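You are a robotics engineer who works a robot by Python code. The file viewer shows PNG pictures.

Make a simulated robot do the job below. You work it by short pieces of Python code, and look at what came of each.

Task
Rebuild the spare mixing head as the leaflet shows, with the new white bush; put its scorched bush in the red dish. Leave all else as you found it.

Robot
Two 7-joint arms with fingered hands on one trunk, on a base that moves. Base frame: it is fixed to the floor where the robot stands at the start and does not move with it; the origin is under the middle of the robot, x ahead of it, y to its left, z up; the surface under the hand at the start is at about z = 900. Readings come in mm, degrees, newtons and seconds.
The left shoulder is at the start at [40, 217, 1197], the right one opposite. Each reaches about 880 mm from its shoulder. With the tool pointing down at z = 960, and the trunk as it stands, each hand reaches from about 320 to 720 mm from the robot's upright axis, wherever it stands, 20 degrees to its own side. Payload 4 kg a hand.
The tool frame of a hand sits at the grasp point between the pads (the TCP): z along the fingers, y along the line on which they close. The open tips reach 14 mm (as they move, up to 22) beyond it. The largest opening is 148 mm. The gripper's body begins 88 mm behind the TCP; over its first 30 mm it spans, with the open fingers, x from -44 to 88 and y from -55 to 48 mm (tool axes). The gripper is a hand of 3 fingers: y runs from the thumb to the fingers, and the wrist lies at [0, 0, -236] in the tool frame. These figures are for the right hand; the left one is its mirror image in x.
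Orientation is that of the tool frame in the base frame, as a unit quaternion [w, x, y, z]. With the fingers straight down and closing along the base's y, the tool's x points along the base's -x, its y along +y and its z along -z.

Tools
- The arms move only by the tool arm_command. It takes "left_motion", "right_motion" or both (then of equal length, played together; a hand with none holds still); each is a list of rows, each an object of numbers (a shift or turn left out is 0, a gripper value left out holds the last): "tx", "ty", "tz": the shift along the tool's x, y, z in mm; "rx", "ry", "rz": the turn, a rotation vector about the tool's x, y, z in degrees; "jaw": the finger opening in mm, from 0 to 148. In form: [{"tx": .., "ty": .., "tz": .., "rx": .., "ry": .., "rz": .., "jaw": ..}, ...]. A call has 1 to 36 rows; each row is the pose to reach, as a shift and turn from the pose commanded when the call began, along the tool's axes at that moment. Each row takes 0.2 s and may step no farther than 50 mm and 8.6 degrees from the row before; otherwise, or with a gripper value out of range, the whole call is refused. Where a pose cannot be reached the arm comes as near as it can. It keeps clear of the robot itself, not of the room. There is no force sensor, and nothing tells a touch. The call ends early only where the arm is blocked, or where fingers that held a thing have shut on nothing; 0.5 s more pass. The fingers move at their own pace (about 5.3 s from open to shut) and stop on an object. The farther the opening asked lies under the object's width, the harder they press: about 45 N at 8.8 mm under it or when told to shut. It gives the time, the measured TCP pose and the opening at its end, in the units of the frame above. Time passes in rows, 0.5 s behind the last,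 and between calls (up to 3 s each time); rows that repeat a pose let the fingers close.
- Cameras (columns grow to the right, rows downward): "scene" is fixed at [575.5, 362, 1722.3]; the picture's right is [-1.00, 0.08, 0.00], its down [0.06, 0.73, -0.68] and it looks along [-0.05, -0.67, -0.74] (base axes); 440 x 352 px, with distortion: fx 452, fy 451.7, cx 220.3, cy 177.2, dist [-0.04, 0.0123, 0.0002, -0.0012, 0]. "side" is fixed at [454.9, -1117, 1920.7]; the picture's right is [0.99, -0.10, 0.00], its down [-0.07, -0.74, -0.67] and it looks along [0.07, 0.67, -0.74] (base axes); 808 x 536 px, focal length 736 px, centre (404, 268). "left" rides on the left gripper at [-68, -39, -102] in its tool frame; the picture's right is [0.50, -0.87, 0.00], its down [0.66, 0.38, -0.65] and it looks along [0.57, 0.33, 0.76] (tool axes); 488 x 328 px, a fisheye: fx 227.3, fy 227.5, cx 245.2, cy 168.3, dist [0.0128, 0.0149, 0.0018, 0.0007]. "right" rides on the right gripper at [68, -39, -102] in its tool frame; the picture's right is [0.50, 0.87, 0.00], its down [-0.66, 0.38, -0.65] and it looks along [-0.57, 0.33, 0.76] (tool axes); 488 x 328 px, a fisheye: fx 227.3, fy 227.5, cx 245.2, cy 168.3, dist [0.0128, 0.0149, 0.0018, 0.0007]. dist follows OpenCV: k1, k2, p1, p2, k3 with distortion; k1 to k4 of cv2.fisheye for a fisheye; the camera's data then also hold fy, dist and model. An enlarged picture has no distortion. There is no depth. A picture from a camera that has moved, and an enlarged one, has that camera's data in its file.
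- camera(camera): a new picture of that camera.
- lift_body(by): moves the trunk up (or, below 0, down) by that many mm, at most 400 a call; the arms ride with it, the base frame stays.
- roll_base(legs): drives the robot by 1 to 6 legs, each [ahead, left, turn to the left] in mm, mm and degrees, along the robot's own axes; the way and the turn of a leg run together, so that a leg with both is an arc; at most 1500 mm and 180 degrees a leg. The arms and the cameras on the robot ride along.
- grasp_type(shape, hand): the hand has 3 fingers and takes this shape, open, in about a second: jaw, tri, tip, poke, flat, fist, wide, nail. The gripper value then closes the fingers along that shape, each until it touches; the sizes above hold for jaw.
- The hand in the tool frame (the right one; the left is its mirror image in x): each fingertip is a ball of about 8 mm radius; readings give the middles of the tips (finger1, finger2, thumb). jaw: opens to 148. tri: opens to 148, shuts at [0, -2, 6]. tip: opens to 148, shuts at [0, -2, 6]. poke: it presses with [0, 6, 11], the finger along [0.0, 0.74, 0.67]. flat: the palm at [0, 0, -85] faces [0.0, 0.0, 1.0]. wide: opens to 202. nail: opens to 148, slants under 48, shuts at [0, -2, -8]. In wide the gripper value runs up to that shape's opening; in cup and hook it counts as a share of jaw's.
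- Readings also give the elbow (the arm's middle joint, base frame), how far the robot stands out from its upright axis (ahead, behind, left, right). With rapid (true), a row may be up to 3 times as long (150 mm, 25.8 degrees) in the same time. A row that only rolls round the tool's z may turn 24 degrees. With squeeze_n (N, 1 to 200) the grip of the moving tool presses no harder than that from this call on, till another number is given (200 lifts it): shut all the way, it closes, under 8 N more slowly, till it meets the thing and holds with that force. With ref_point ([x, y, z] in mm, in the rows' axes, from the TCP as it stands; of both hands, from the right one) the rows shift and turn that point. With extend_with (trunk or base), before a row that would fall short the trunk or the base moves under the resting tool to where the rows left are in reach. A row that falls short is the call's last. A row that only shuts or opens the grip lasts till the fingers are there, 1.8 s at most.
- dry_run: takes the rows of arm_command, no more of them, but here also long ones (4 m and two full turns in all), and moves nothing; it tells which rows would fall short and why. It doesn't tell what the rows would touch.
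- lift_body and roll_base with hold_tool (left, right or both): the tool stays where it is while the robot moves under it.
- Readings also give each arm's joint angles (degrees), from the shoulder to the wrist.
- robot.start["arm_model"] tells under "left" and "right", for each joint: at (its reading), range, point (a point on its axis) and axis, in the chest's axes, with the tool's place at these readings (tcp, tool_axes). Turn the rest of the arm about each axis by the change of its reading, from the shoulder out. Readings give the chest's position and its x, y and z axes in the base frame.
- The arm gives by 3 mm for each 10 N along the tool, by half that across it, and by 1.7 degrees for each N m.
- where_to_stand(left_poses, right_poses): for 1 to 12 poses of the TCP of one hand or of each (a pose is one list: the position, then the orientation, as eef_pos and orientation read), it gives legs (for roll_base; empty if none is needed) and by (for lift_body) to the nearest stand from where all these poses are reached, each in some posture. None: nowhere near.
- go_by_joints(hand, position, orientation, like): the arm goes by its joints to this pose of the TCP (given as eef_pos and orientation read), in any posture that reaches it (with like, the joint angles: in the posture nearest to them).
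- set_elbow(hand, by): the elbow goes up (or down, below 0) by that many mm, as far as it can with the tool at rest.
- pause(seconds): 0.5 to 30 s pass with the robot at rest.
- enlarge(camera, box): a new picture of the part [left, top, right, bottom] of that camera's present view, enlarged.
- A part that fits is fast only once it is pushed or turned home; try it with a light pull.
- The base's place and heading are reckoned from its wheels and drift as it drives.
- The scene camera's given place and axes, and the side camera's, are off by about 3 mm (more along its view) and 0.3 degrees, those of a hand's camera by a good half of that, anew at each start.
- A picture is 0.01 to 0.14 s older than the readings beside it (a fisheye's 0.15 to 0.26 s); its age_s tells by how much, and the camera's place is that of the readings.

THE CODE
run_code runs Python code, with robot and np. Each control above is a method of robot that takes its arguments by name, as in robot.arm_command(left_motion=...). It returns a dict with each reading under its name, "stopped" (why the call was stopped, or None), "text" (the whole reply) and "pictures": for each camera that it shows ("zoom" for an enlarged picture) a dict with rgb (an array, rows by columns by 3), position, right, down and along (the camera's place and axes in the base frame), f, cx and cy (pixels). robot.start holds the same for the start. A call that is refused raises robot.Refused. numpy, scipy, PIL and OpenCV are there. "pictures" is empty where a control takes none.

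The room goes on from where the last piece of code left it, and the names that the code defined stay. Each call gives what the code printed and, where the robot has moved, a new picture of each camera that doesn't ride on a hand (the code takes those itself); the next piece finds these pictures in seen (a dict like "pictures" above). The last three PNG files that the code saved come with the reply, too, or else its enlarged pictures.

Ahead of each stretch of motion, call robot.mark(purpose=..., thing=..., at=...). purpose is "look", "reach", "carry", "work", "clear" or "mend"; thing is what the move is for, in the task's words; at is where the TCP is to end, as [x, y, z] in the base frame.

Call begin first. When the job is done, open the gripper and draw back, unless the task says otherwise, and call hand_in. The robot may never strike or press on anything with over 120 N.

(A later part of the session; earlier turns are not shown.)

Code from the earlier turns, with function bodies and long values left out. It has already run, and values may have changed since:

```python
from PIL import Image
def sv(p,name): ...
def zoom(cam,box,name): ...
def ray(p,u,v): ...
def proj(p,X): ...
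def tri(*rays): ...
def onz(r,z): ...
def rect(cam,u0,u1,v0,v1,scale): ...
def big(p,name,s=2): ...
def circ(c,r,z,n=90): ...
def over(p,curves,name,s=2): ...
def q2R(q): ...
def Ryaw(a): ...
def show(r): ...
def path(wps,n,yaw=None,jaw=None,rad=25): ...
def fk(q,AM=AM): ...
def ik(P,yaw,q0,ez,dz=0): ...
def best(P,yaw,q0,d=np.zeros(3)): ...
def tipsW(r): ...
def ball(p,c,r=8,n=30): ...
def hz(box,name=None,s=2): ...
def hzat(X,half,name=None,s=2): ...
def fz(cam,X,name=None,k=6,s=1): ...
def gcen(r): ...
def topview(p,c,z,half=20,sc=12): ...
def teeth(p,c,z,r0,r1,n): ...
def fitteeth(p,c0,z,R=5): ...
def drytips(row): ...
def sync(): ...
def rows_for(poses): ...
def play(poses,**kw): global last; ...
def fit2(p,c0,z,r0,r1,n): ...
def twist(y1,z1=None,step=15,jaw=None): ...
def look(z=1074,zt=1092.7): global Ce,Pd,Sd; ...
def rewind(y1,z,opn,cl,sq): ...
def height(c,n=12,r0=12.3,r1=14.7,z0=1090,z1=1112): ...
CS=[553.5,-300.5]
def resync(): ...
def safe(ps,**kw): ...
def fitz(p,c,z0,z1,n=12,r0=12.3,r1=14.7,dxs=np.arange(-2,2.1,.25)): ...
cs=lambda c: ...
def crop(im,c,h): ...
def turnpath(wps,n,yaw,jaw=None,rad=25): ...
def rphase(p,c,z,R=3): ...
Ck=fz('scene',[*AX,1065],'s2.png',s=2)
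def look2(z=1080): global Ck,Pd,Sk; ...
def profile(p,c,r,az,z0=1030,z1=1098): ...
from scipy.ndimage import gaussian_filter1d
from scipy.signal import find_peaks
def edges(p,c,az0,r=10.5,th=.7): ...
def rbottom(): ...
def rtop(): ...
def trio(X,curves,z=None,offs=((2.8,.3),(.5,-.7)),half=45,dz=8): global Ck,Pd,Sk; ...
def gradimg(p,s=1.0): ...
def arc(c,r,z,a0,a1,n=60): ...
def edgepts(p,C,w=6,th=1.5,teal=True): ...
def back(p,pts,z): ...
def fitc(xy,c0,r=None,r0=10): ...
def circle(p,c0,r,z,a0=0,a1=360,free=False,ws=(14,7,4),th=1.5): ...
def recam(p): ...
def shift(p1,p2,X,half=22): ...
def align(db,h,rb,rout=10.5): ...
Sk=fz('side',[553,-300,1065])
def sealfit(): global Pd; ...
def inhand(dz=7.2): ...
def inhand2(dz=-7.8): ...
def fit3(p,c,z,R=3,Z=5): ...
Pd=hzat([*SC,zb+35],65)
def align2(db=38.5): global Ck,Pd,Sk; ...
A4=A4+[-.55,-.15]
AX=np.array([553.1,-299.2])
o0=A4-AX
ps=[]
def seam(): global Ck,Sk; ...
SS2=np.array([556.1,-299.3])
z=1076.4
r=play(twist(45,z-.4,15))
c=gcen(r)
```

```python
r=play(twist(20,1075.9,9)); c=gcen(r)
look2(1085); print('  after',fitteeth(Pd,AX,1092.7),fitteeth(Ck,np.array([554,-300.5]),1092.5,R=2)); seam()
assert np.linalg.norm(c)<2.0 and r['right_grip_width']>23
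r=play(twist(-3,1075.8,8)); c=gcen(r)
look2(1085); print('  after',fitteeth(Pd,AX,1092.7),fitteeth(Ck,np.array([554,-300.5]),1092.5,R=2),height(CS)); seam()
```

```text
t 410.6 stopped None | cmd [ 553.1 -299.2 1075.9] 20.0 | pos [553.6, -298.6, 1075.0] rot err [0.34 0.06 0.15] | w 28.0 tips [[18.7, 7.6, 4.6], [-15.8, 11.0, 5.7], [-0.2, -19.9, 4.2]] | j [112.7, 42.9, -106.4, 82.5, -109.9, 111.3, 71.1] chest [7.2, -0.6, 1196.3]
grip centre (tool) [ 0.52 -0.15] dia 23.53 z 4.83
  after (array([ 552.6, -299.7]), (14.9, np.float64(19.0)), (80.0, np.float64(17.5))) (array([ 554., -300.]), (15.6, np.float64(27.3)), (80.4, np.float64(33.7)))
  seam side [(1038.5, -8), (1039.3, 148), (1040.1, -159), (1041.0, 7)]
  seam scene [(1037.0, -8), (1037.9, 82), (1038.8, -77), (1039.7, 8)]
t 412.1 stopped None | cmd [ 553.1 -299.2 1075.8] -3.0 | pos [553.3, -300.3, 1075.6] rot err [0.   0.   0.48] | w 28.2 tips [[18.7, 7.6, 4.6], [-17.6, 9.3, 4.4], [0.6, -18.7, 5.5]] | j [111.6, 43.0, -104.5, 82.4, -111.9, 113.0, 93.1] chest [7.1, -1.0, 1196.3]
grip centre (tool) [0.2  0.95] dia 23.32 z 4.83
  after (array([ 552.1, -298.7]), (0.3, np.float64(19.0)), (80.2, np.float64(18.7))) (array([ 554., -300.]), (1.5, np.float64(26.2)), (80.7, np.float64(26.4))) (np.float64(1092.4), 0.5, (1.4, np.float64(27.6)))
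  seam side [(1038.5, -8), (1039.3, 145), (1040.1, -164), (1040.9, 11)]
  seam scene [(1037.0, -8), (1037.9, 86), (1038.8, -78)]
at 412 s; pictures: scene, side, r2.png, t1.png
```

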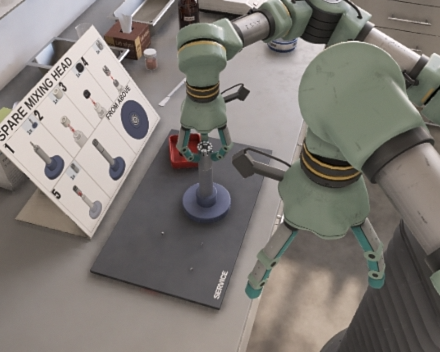

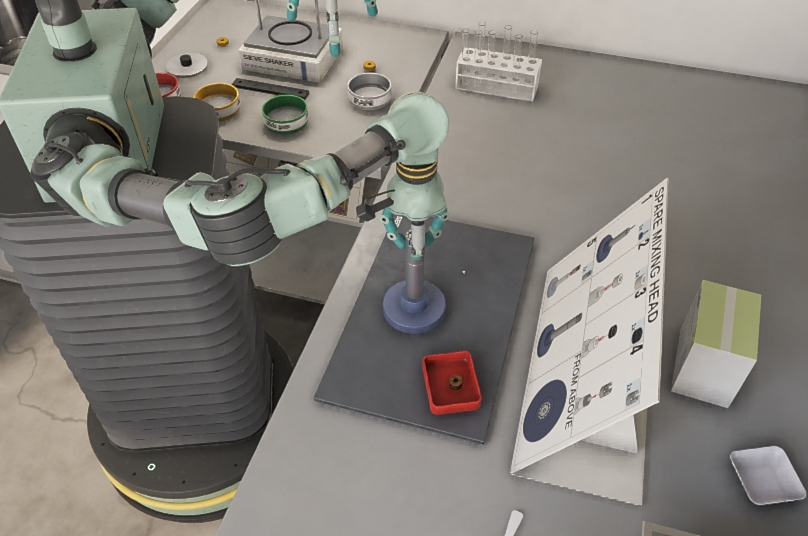

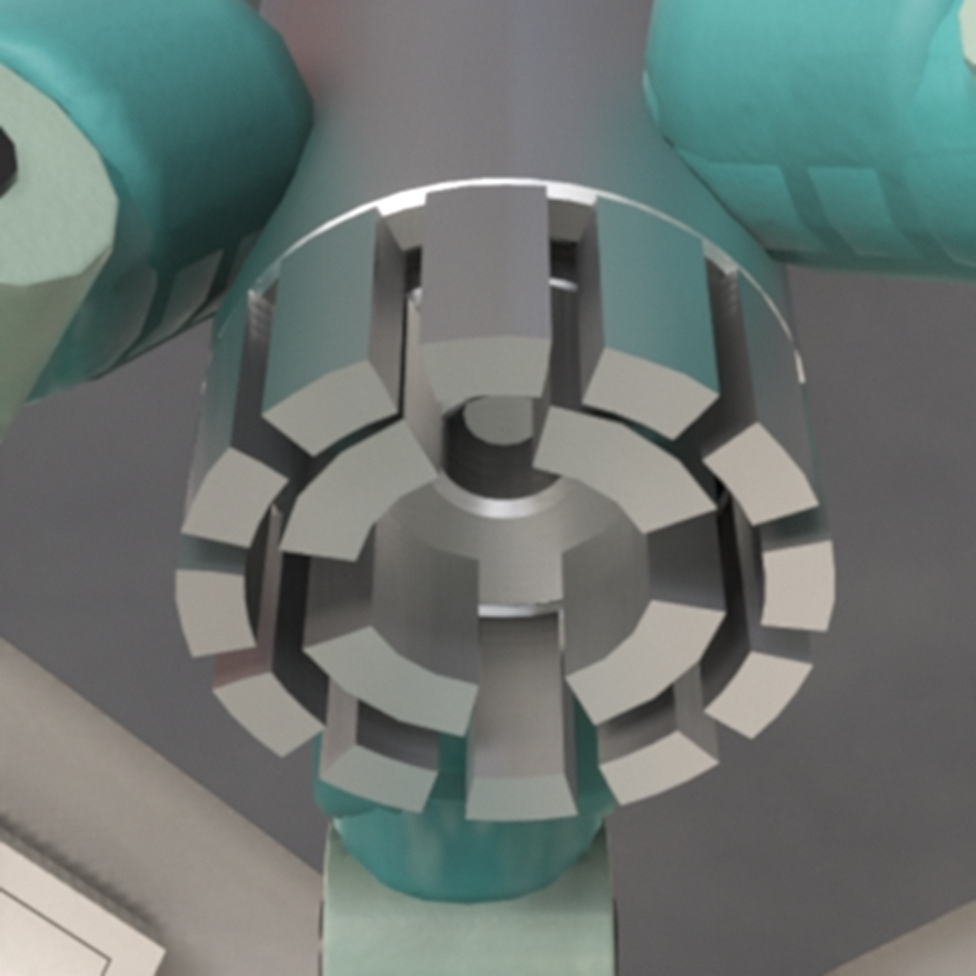

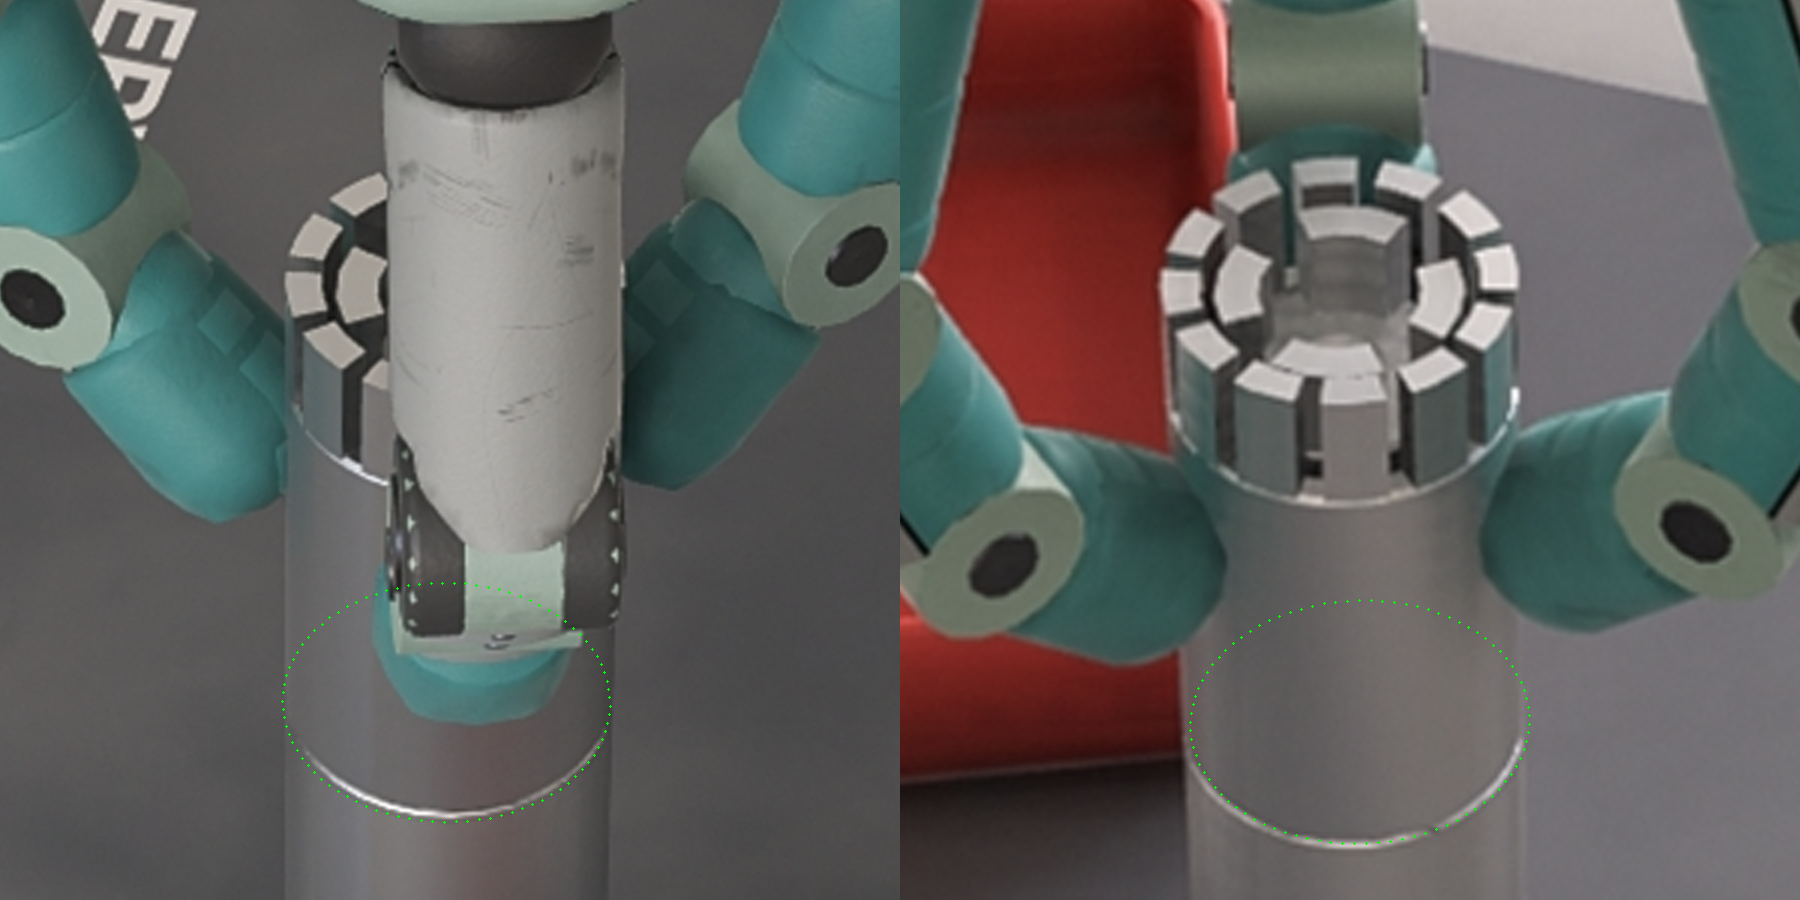

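```python
r=play(twist(-18,1075.8,7)); c=gcen(r)
look2(1085); print('  after',fitteeth(Pd,AX,1092.7),fitteeth(Ck,np.array([554,-300.5]),1092.5,R=2),height(CS)); seam()
```

```text
t 413.3 stopped None | cmd [ 553.1 -299.2 1075.8] -18.0 | pos [551.8, -298.6, 1076.3] rot err [0.26 0.19 0.86] | w 28.9 tips [[14.5, 11.5, 4.3], [-17.1, 9.8, 5.1], [-0.4, -20.0, 5.2]] | j [110.7, 43.1, -103.0, 82.3, -113.0, 114.2, 107.3] chest [5.5, -1.4, 1196.0]
grip centre (tool) [-0.7  -0.59] dia 22.83 z 4.87
  after (array([ 552.6, -299.7]), (24.9, np.float64(14.8)), (77.1, np.float64(14.4))) (array([ 554., -300.]), (26.7, np.float64(26.6)), (81.2, np.float64(27.3))) (np.float64(1092.4), 0.5, (26.8, np.float64(28.2)))
  seam side [(1038.5, -8), (1039.4, 152), (1040.1, -169), (1041.0, 9)]
  seam scene [(1037.0, -7), (1037.9, 88), (1038.7, -83), (1039.8, 8)]
at 413 s; pictures: scene, side, r2.png, t1.png
```

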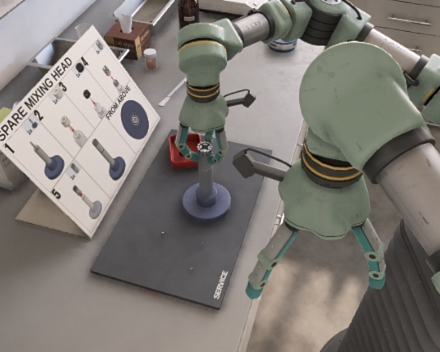

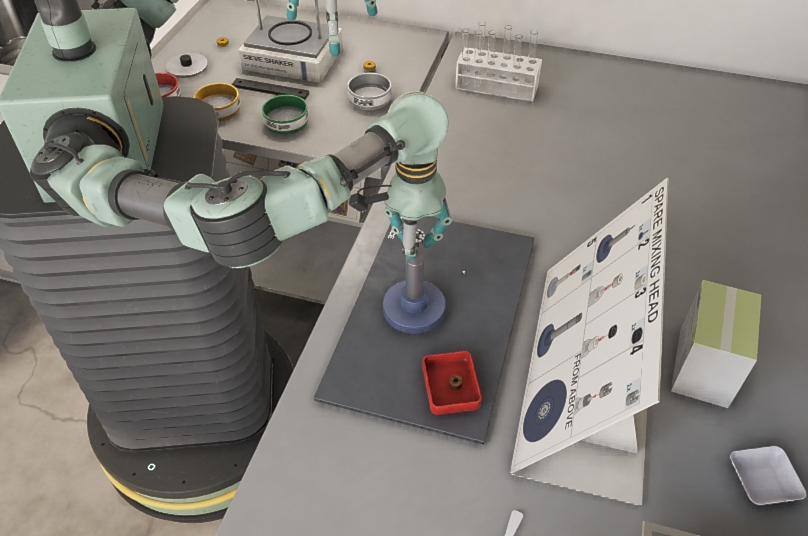

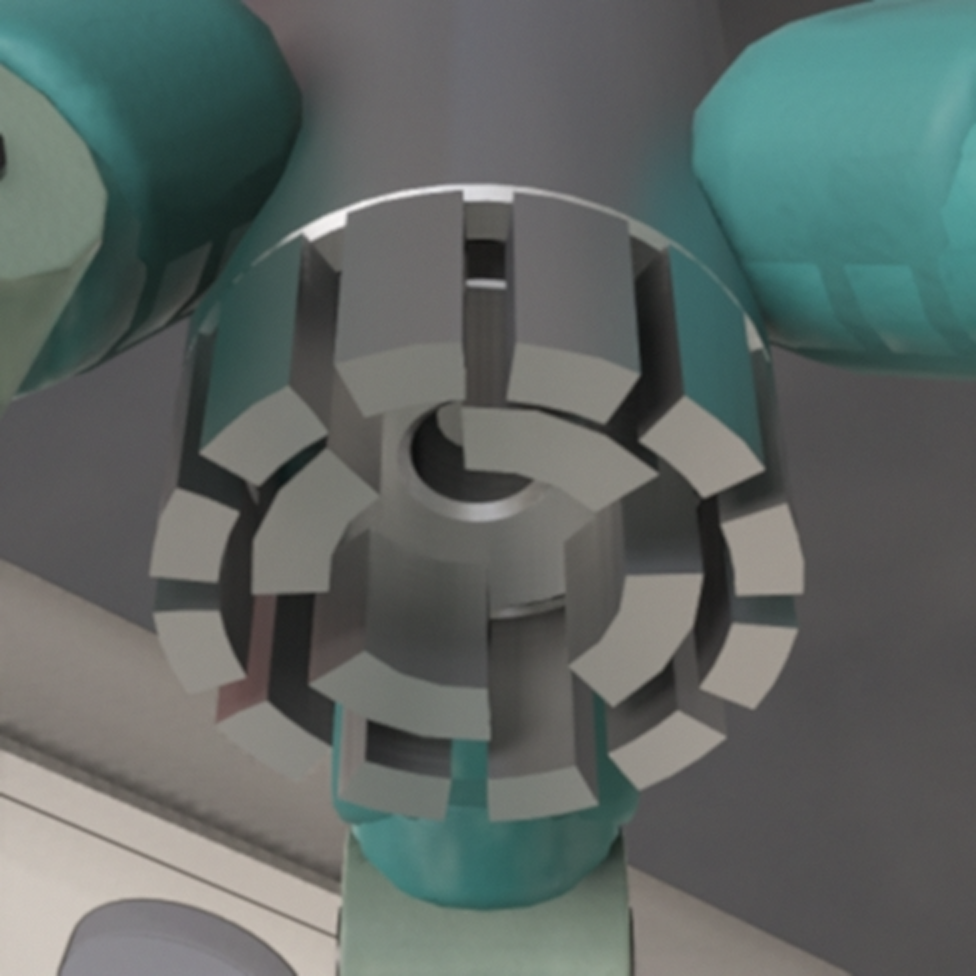

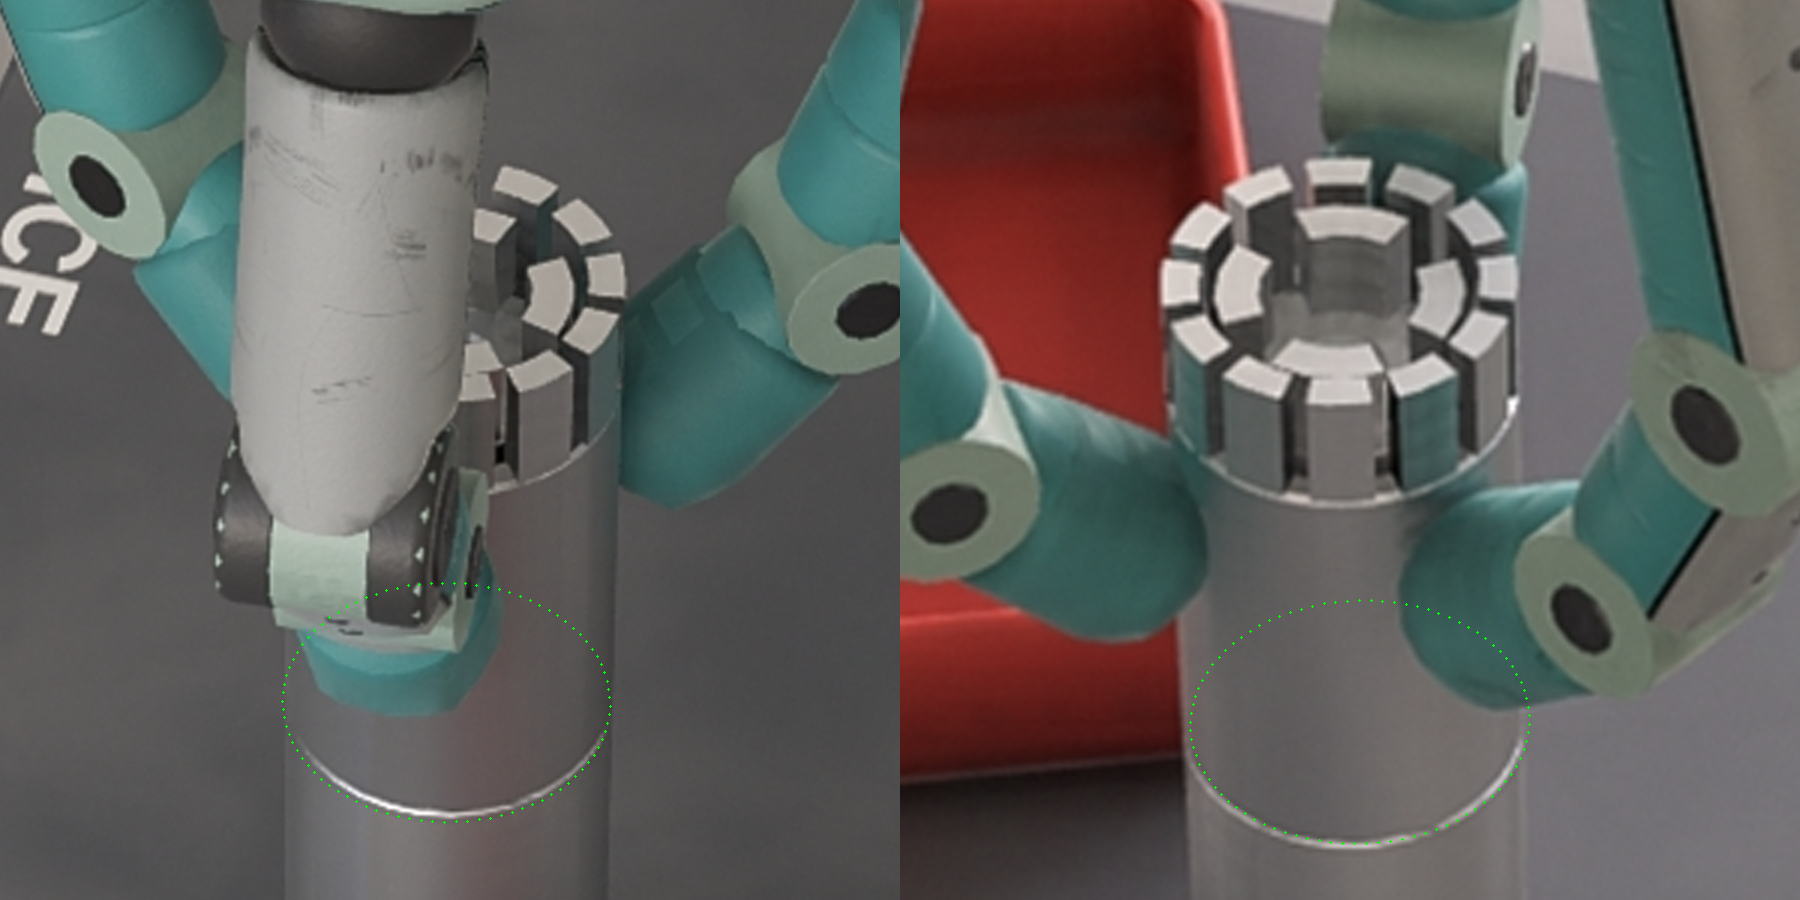

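```python
r=play(twist(-29,1075.8,6)); c=gcen(r)
look2(1085); ph=fitteeth(Ck,np.array([554,-300.5]),1092.5,R=2); print('  after',fitteeth(Pd,AX,1092.7),ph,height(CS)); seam()
if abs(ph[1][0]-26.7)<1.5 and np.linalg.norm(c)<2.5 and r['right_grip_width']>23:
    robot.mark(purpose="work",thing="outer sleeve",at=[*AX,1078.5])
    r=play([([*AX,1077.2],-26,None),([*AX,1078.5],-23,None)]); c=gcen(r)
    look2(1085); print('  pull',fitteeth(Ck,np.array([554,-300.5]),1092.5,R=2),height(CS)); seam()
```

```text
t 414.4 stopped None | cmd [ 553.1 -299.2 1075.8] -29.0 | pos [554.5, -298.2, 1076.9] rot err [0.   0.   0.51] | w 28.5 tips [[15.8, 13.1, 4.7], [-17.4, 8.5, 4.9], [-0.4, -20.0, 5.2]] | j [110.2, 43.1, -102.0, 82.0, -114.2, 115.2, 118.1] chest [6.1, -1.3, 1195.8]
grip centre (tool) [ 0.7  -0.02] dia 24.01 z 4.93
  after (array([ 550.1, -299.2]), (25.6, np.float64(14.1)), (77.8, np.float64(12.0))) (array([ 554., -300.]), (26.8, np.float64(27.7)), (80.8, np.float64(30.7))) (np.float64(1092.4), 0.5, (26.8, np.float64(29.1)))
  seam side [(1038.5, -8), (1039.4, 146), (1040.1, -161), (1041.0, 7)]
  seam scene [(1036.9, -7), (1037.9, 87), (1038.7, -83), (1039.7, 7)]
t 415.3 stopped None | cmd [ 553.1 -299.2 1078.5] -23.0 | pos [554.3, -298.2, 1077.4] rot err [ 0.07  0.34 -0.32] | w 28.7 tips [[13.9, 12.8, 3.7], [-16.2, 7.6, 5.1], [-0.4, -20.0, 5.2]] | j [110.5, 43.1, -102.4, 82.0, -113.6, 115.0, 113.0] chest [6.7, -2.8, 1194.2]
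grip centre (tool) [ 0.78 -1.  ] dia 22.08 z 4.67
  pull (array([ 554., -300.]), (26.8, np.float64(27.2)), (80.9, np.float64(28.7))) (np.float64(1092.4), 0.5, (26.8, np.float64(28.8)))
  seam side [(1038.5, -7), (1039.4, 141), (1040.2, -145), (1041.1, 7)]
  seam scene [(1036.9, -8), (1037.9, 91), (1038.7, -85), (1039.7, 7)]
at 415 s; pictures: scene, side, r2.png, t1.png
```

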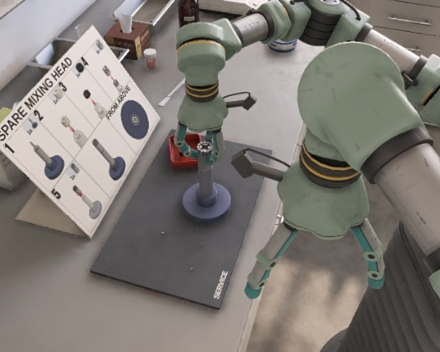

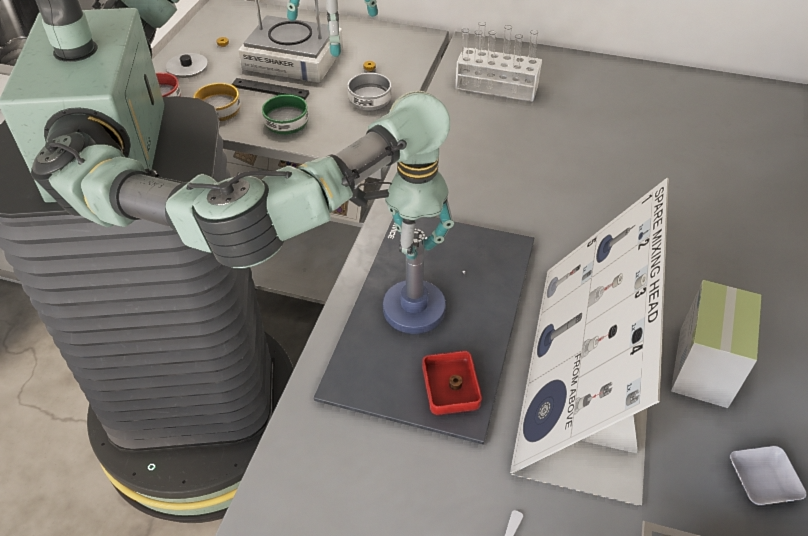

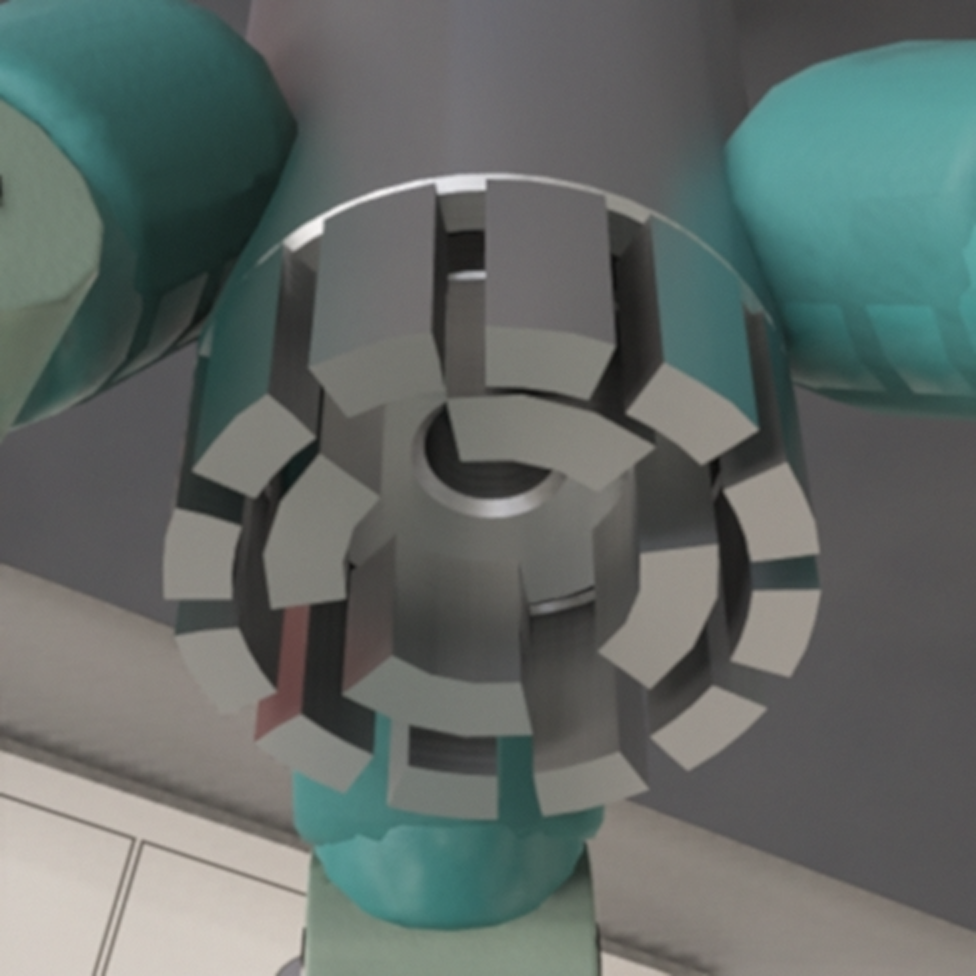

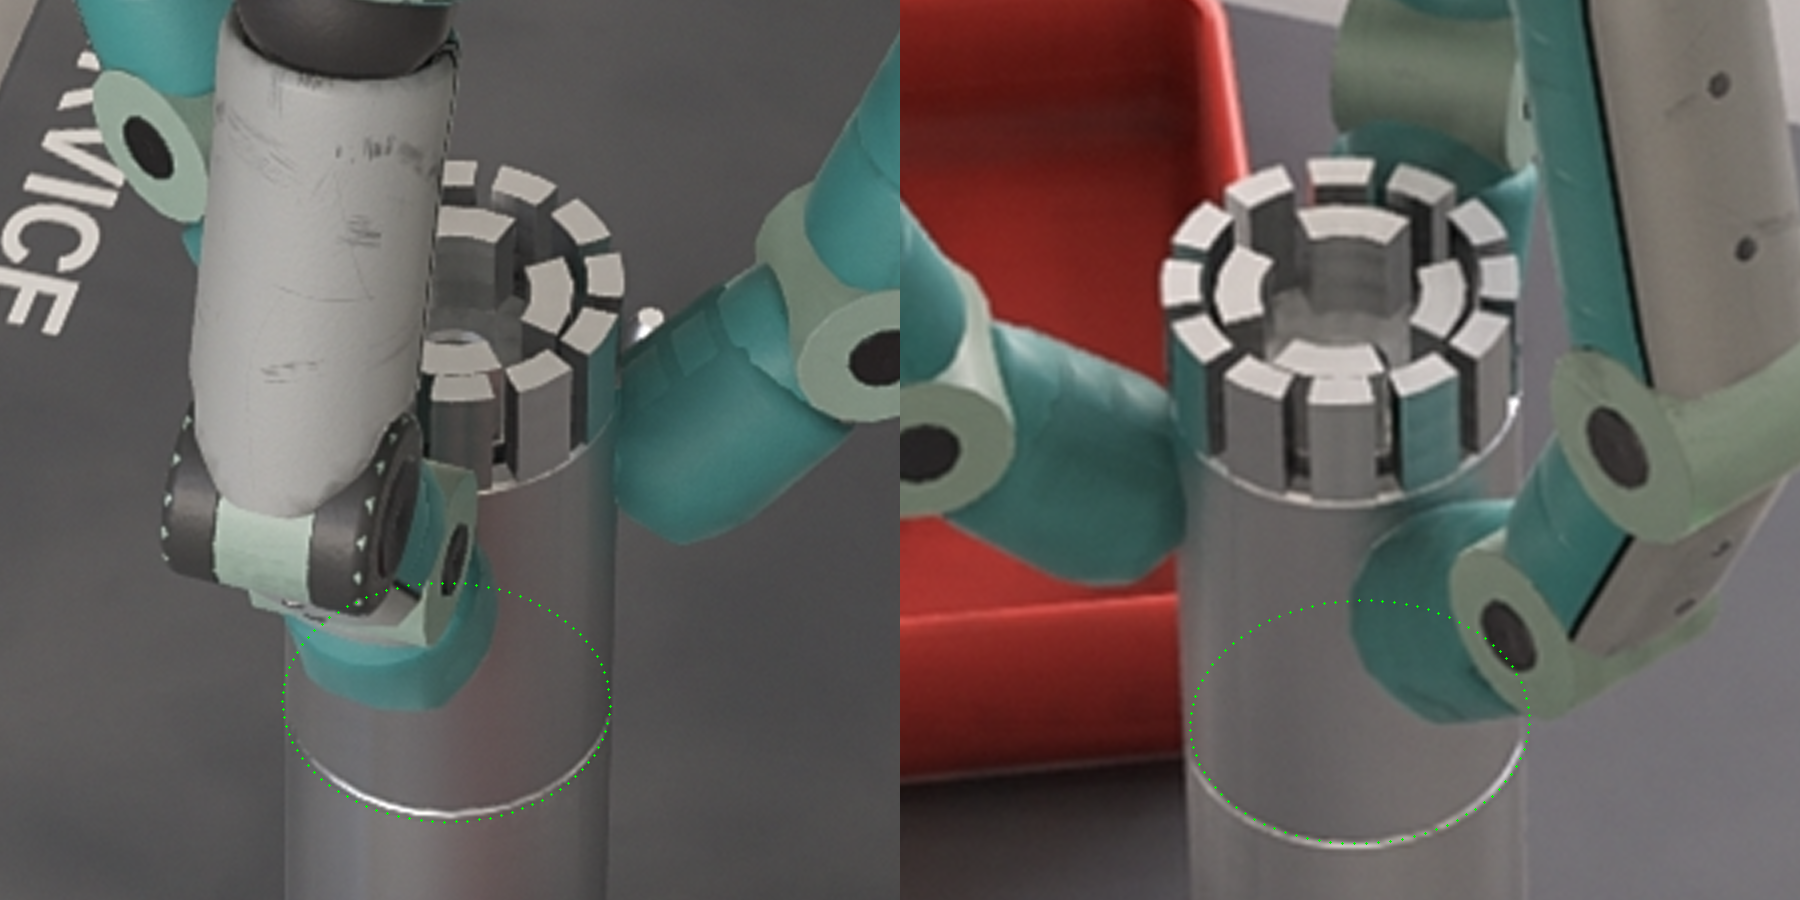

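```python
robot.mark(purpose="clear",thing="spare mixing head",at=[450,-400,1200])
r=play([([*AX,1078.5],-23,46)])
ps=path([[*AX,1150],[450,-400,1200]],14,yaw=0,jaw=130,rad=30)
r=safe(ps)
Sk=fz('side',[553,-300,1040]); Ck=fz('scene',[553,-300,1045])
print(height(CS)); seam()
Image.fromarray(np.hstack([np.array(Image.fromarray(Sk['rgb']).resize((1061,704),Image.LANCZOS)),np.array(Image.fromarray(Ck['rgb']).resize((880,704),Image.LANCZOS))])).save('t1.png')
a=robot.camera(camera='side')['pictures']['side']['rgb']; b=robot.camera(camera='scene')['pictures']['scene']['rgb']
a0=robot.start['pictures']['side']['rgb']; b0=robot.start['pictures']['scene']['rgb']
Image.fromarray(np.hstack([a0,a])).save('s1.png')
Image.fromarray(np.hstack([b0,b])).resize((1760,704),Image.LANCZOS).save('s2.png')
```

```text
t 417.2 stopped None | cmd [ 553.1 -299.2 1078.5] -23.0 | pos [552.4, -297.9, 1077.7] rot err [ 0.05  0.22 -0.18] | w 46.4 tips [[25.6, 15.9, 6.0], [-26.9, 14.6, 5.8], [0.3, -30.2, 4.9]] | j [110.6, 43.0, -102.5, 81.9, -113.6, 115.0, 112.7] chest [5.6, -1.5, 1195.5]
t 420.4 stopped None | cmd [ 450. -400. 1200.] 0.0 | pos [449.9, -400.7, 1199.9] rot err [0.11 0.23 0.  ] | w 129.8 tips [[63.1, 35.8, 6.0], [-62.4, 37.6, 6.1], [-0.3, -72.6, 6.0]] | j [137.2, 56.6, -115.5, 88.9, -114.8, 133.4, 70.7] chest [5.1, -1.5, 1196.6]
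(np.float64(1092.4), 0.5, (26.8, np.float64(30.7)))
  seam side [(1038.5, -8), (1039.4, 155), (1040.1, -158)]
  seam scene [(1037.0, -10), (1037.8, 69), (1038.7, -76), (1039.7, 9)]
at 420 s; pictures: scene, side, t1.png, s1.png, s2.png
```

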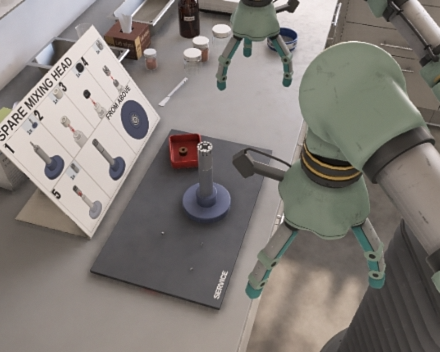

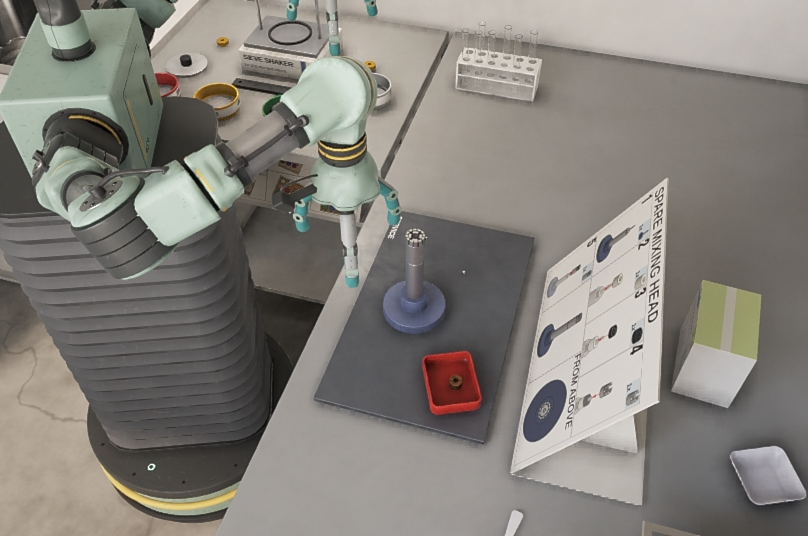

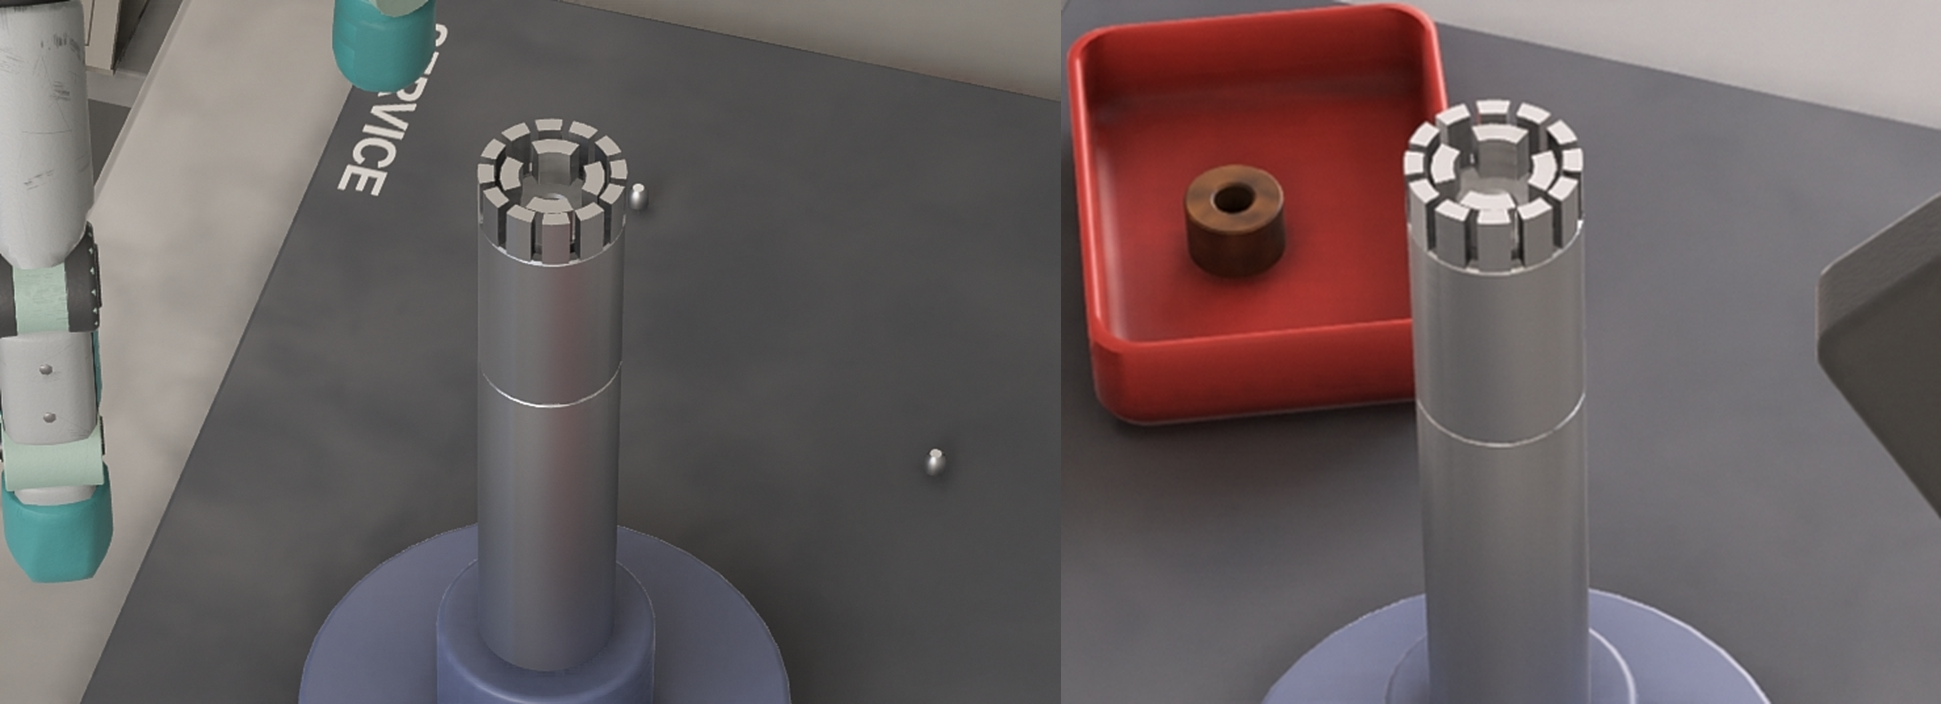

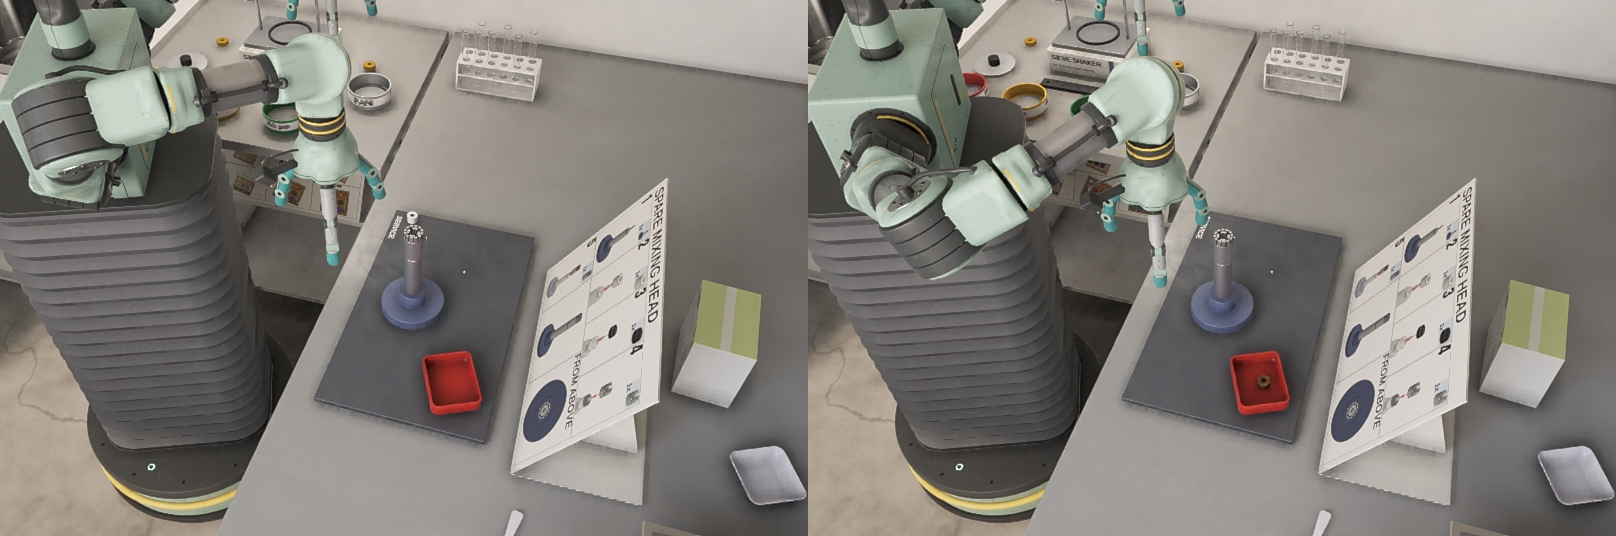

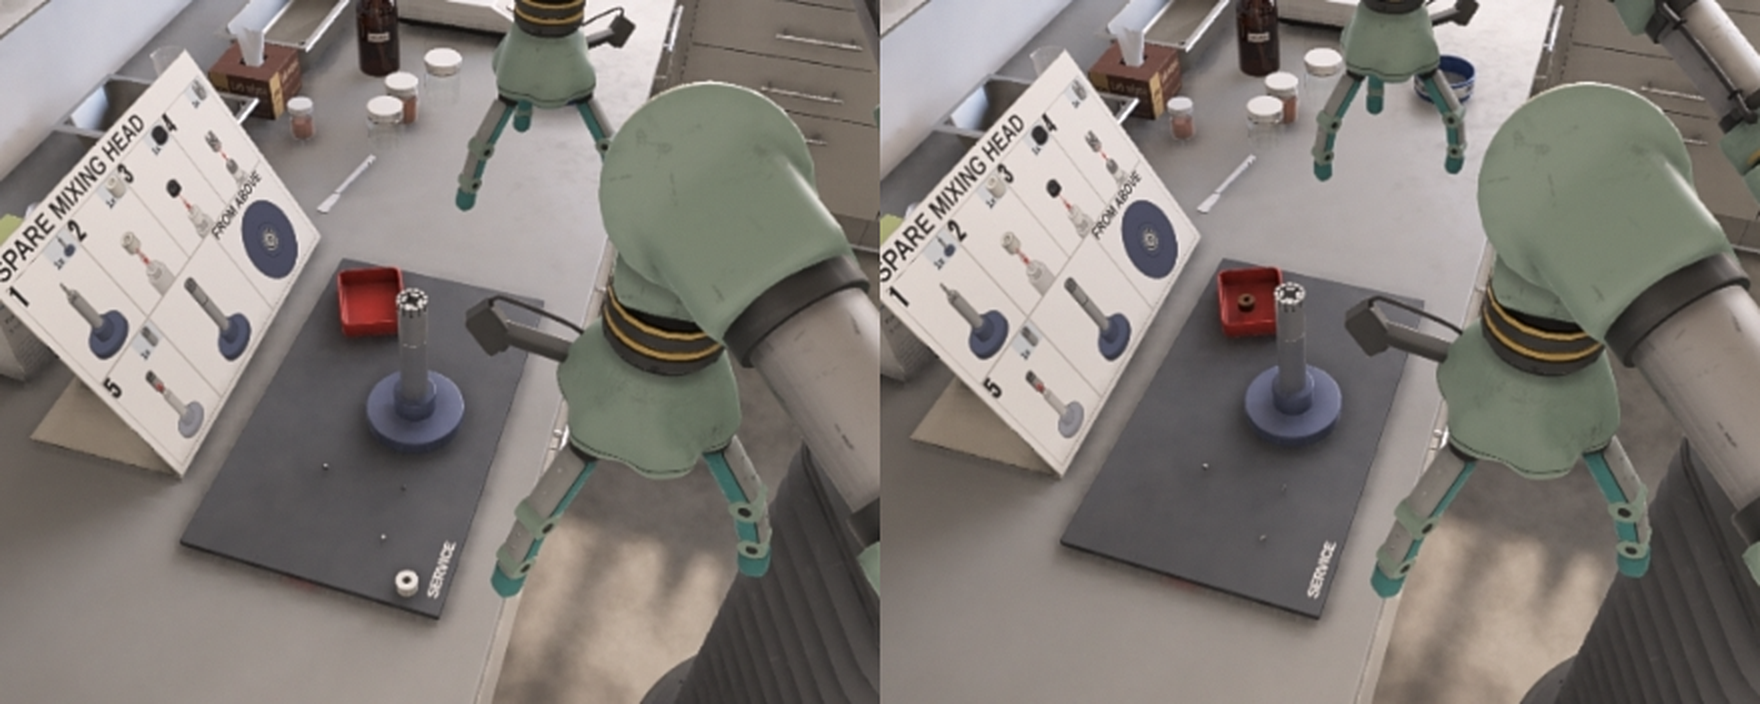

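Request:
hand_in()

```text
Handed in.
```

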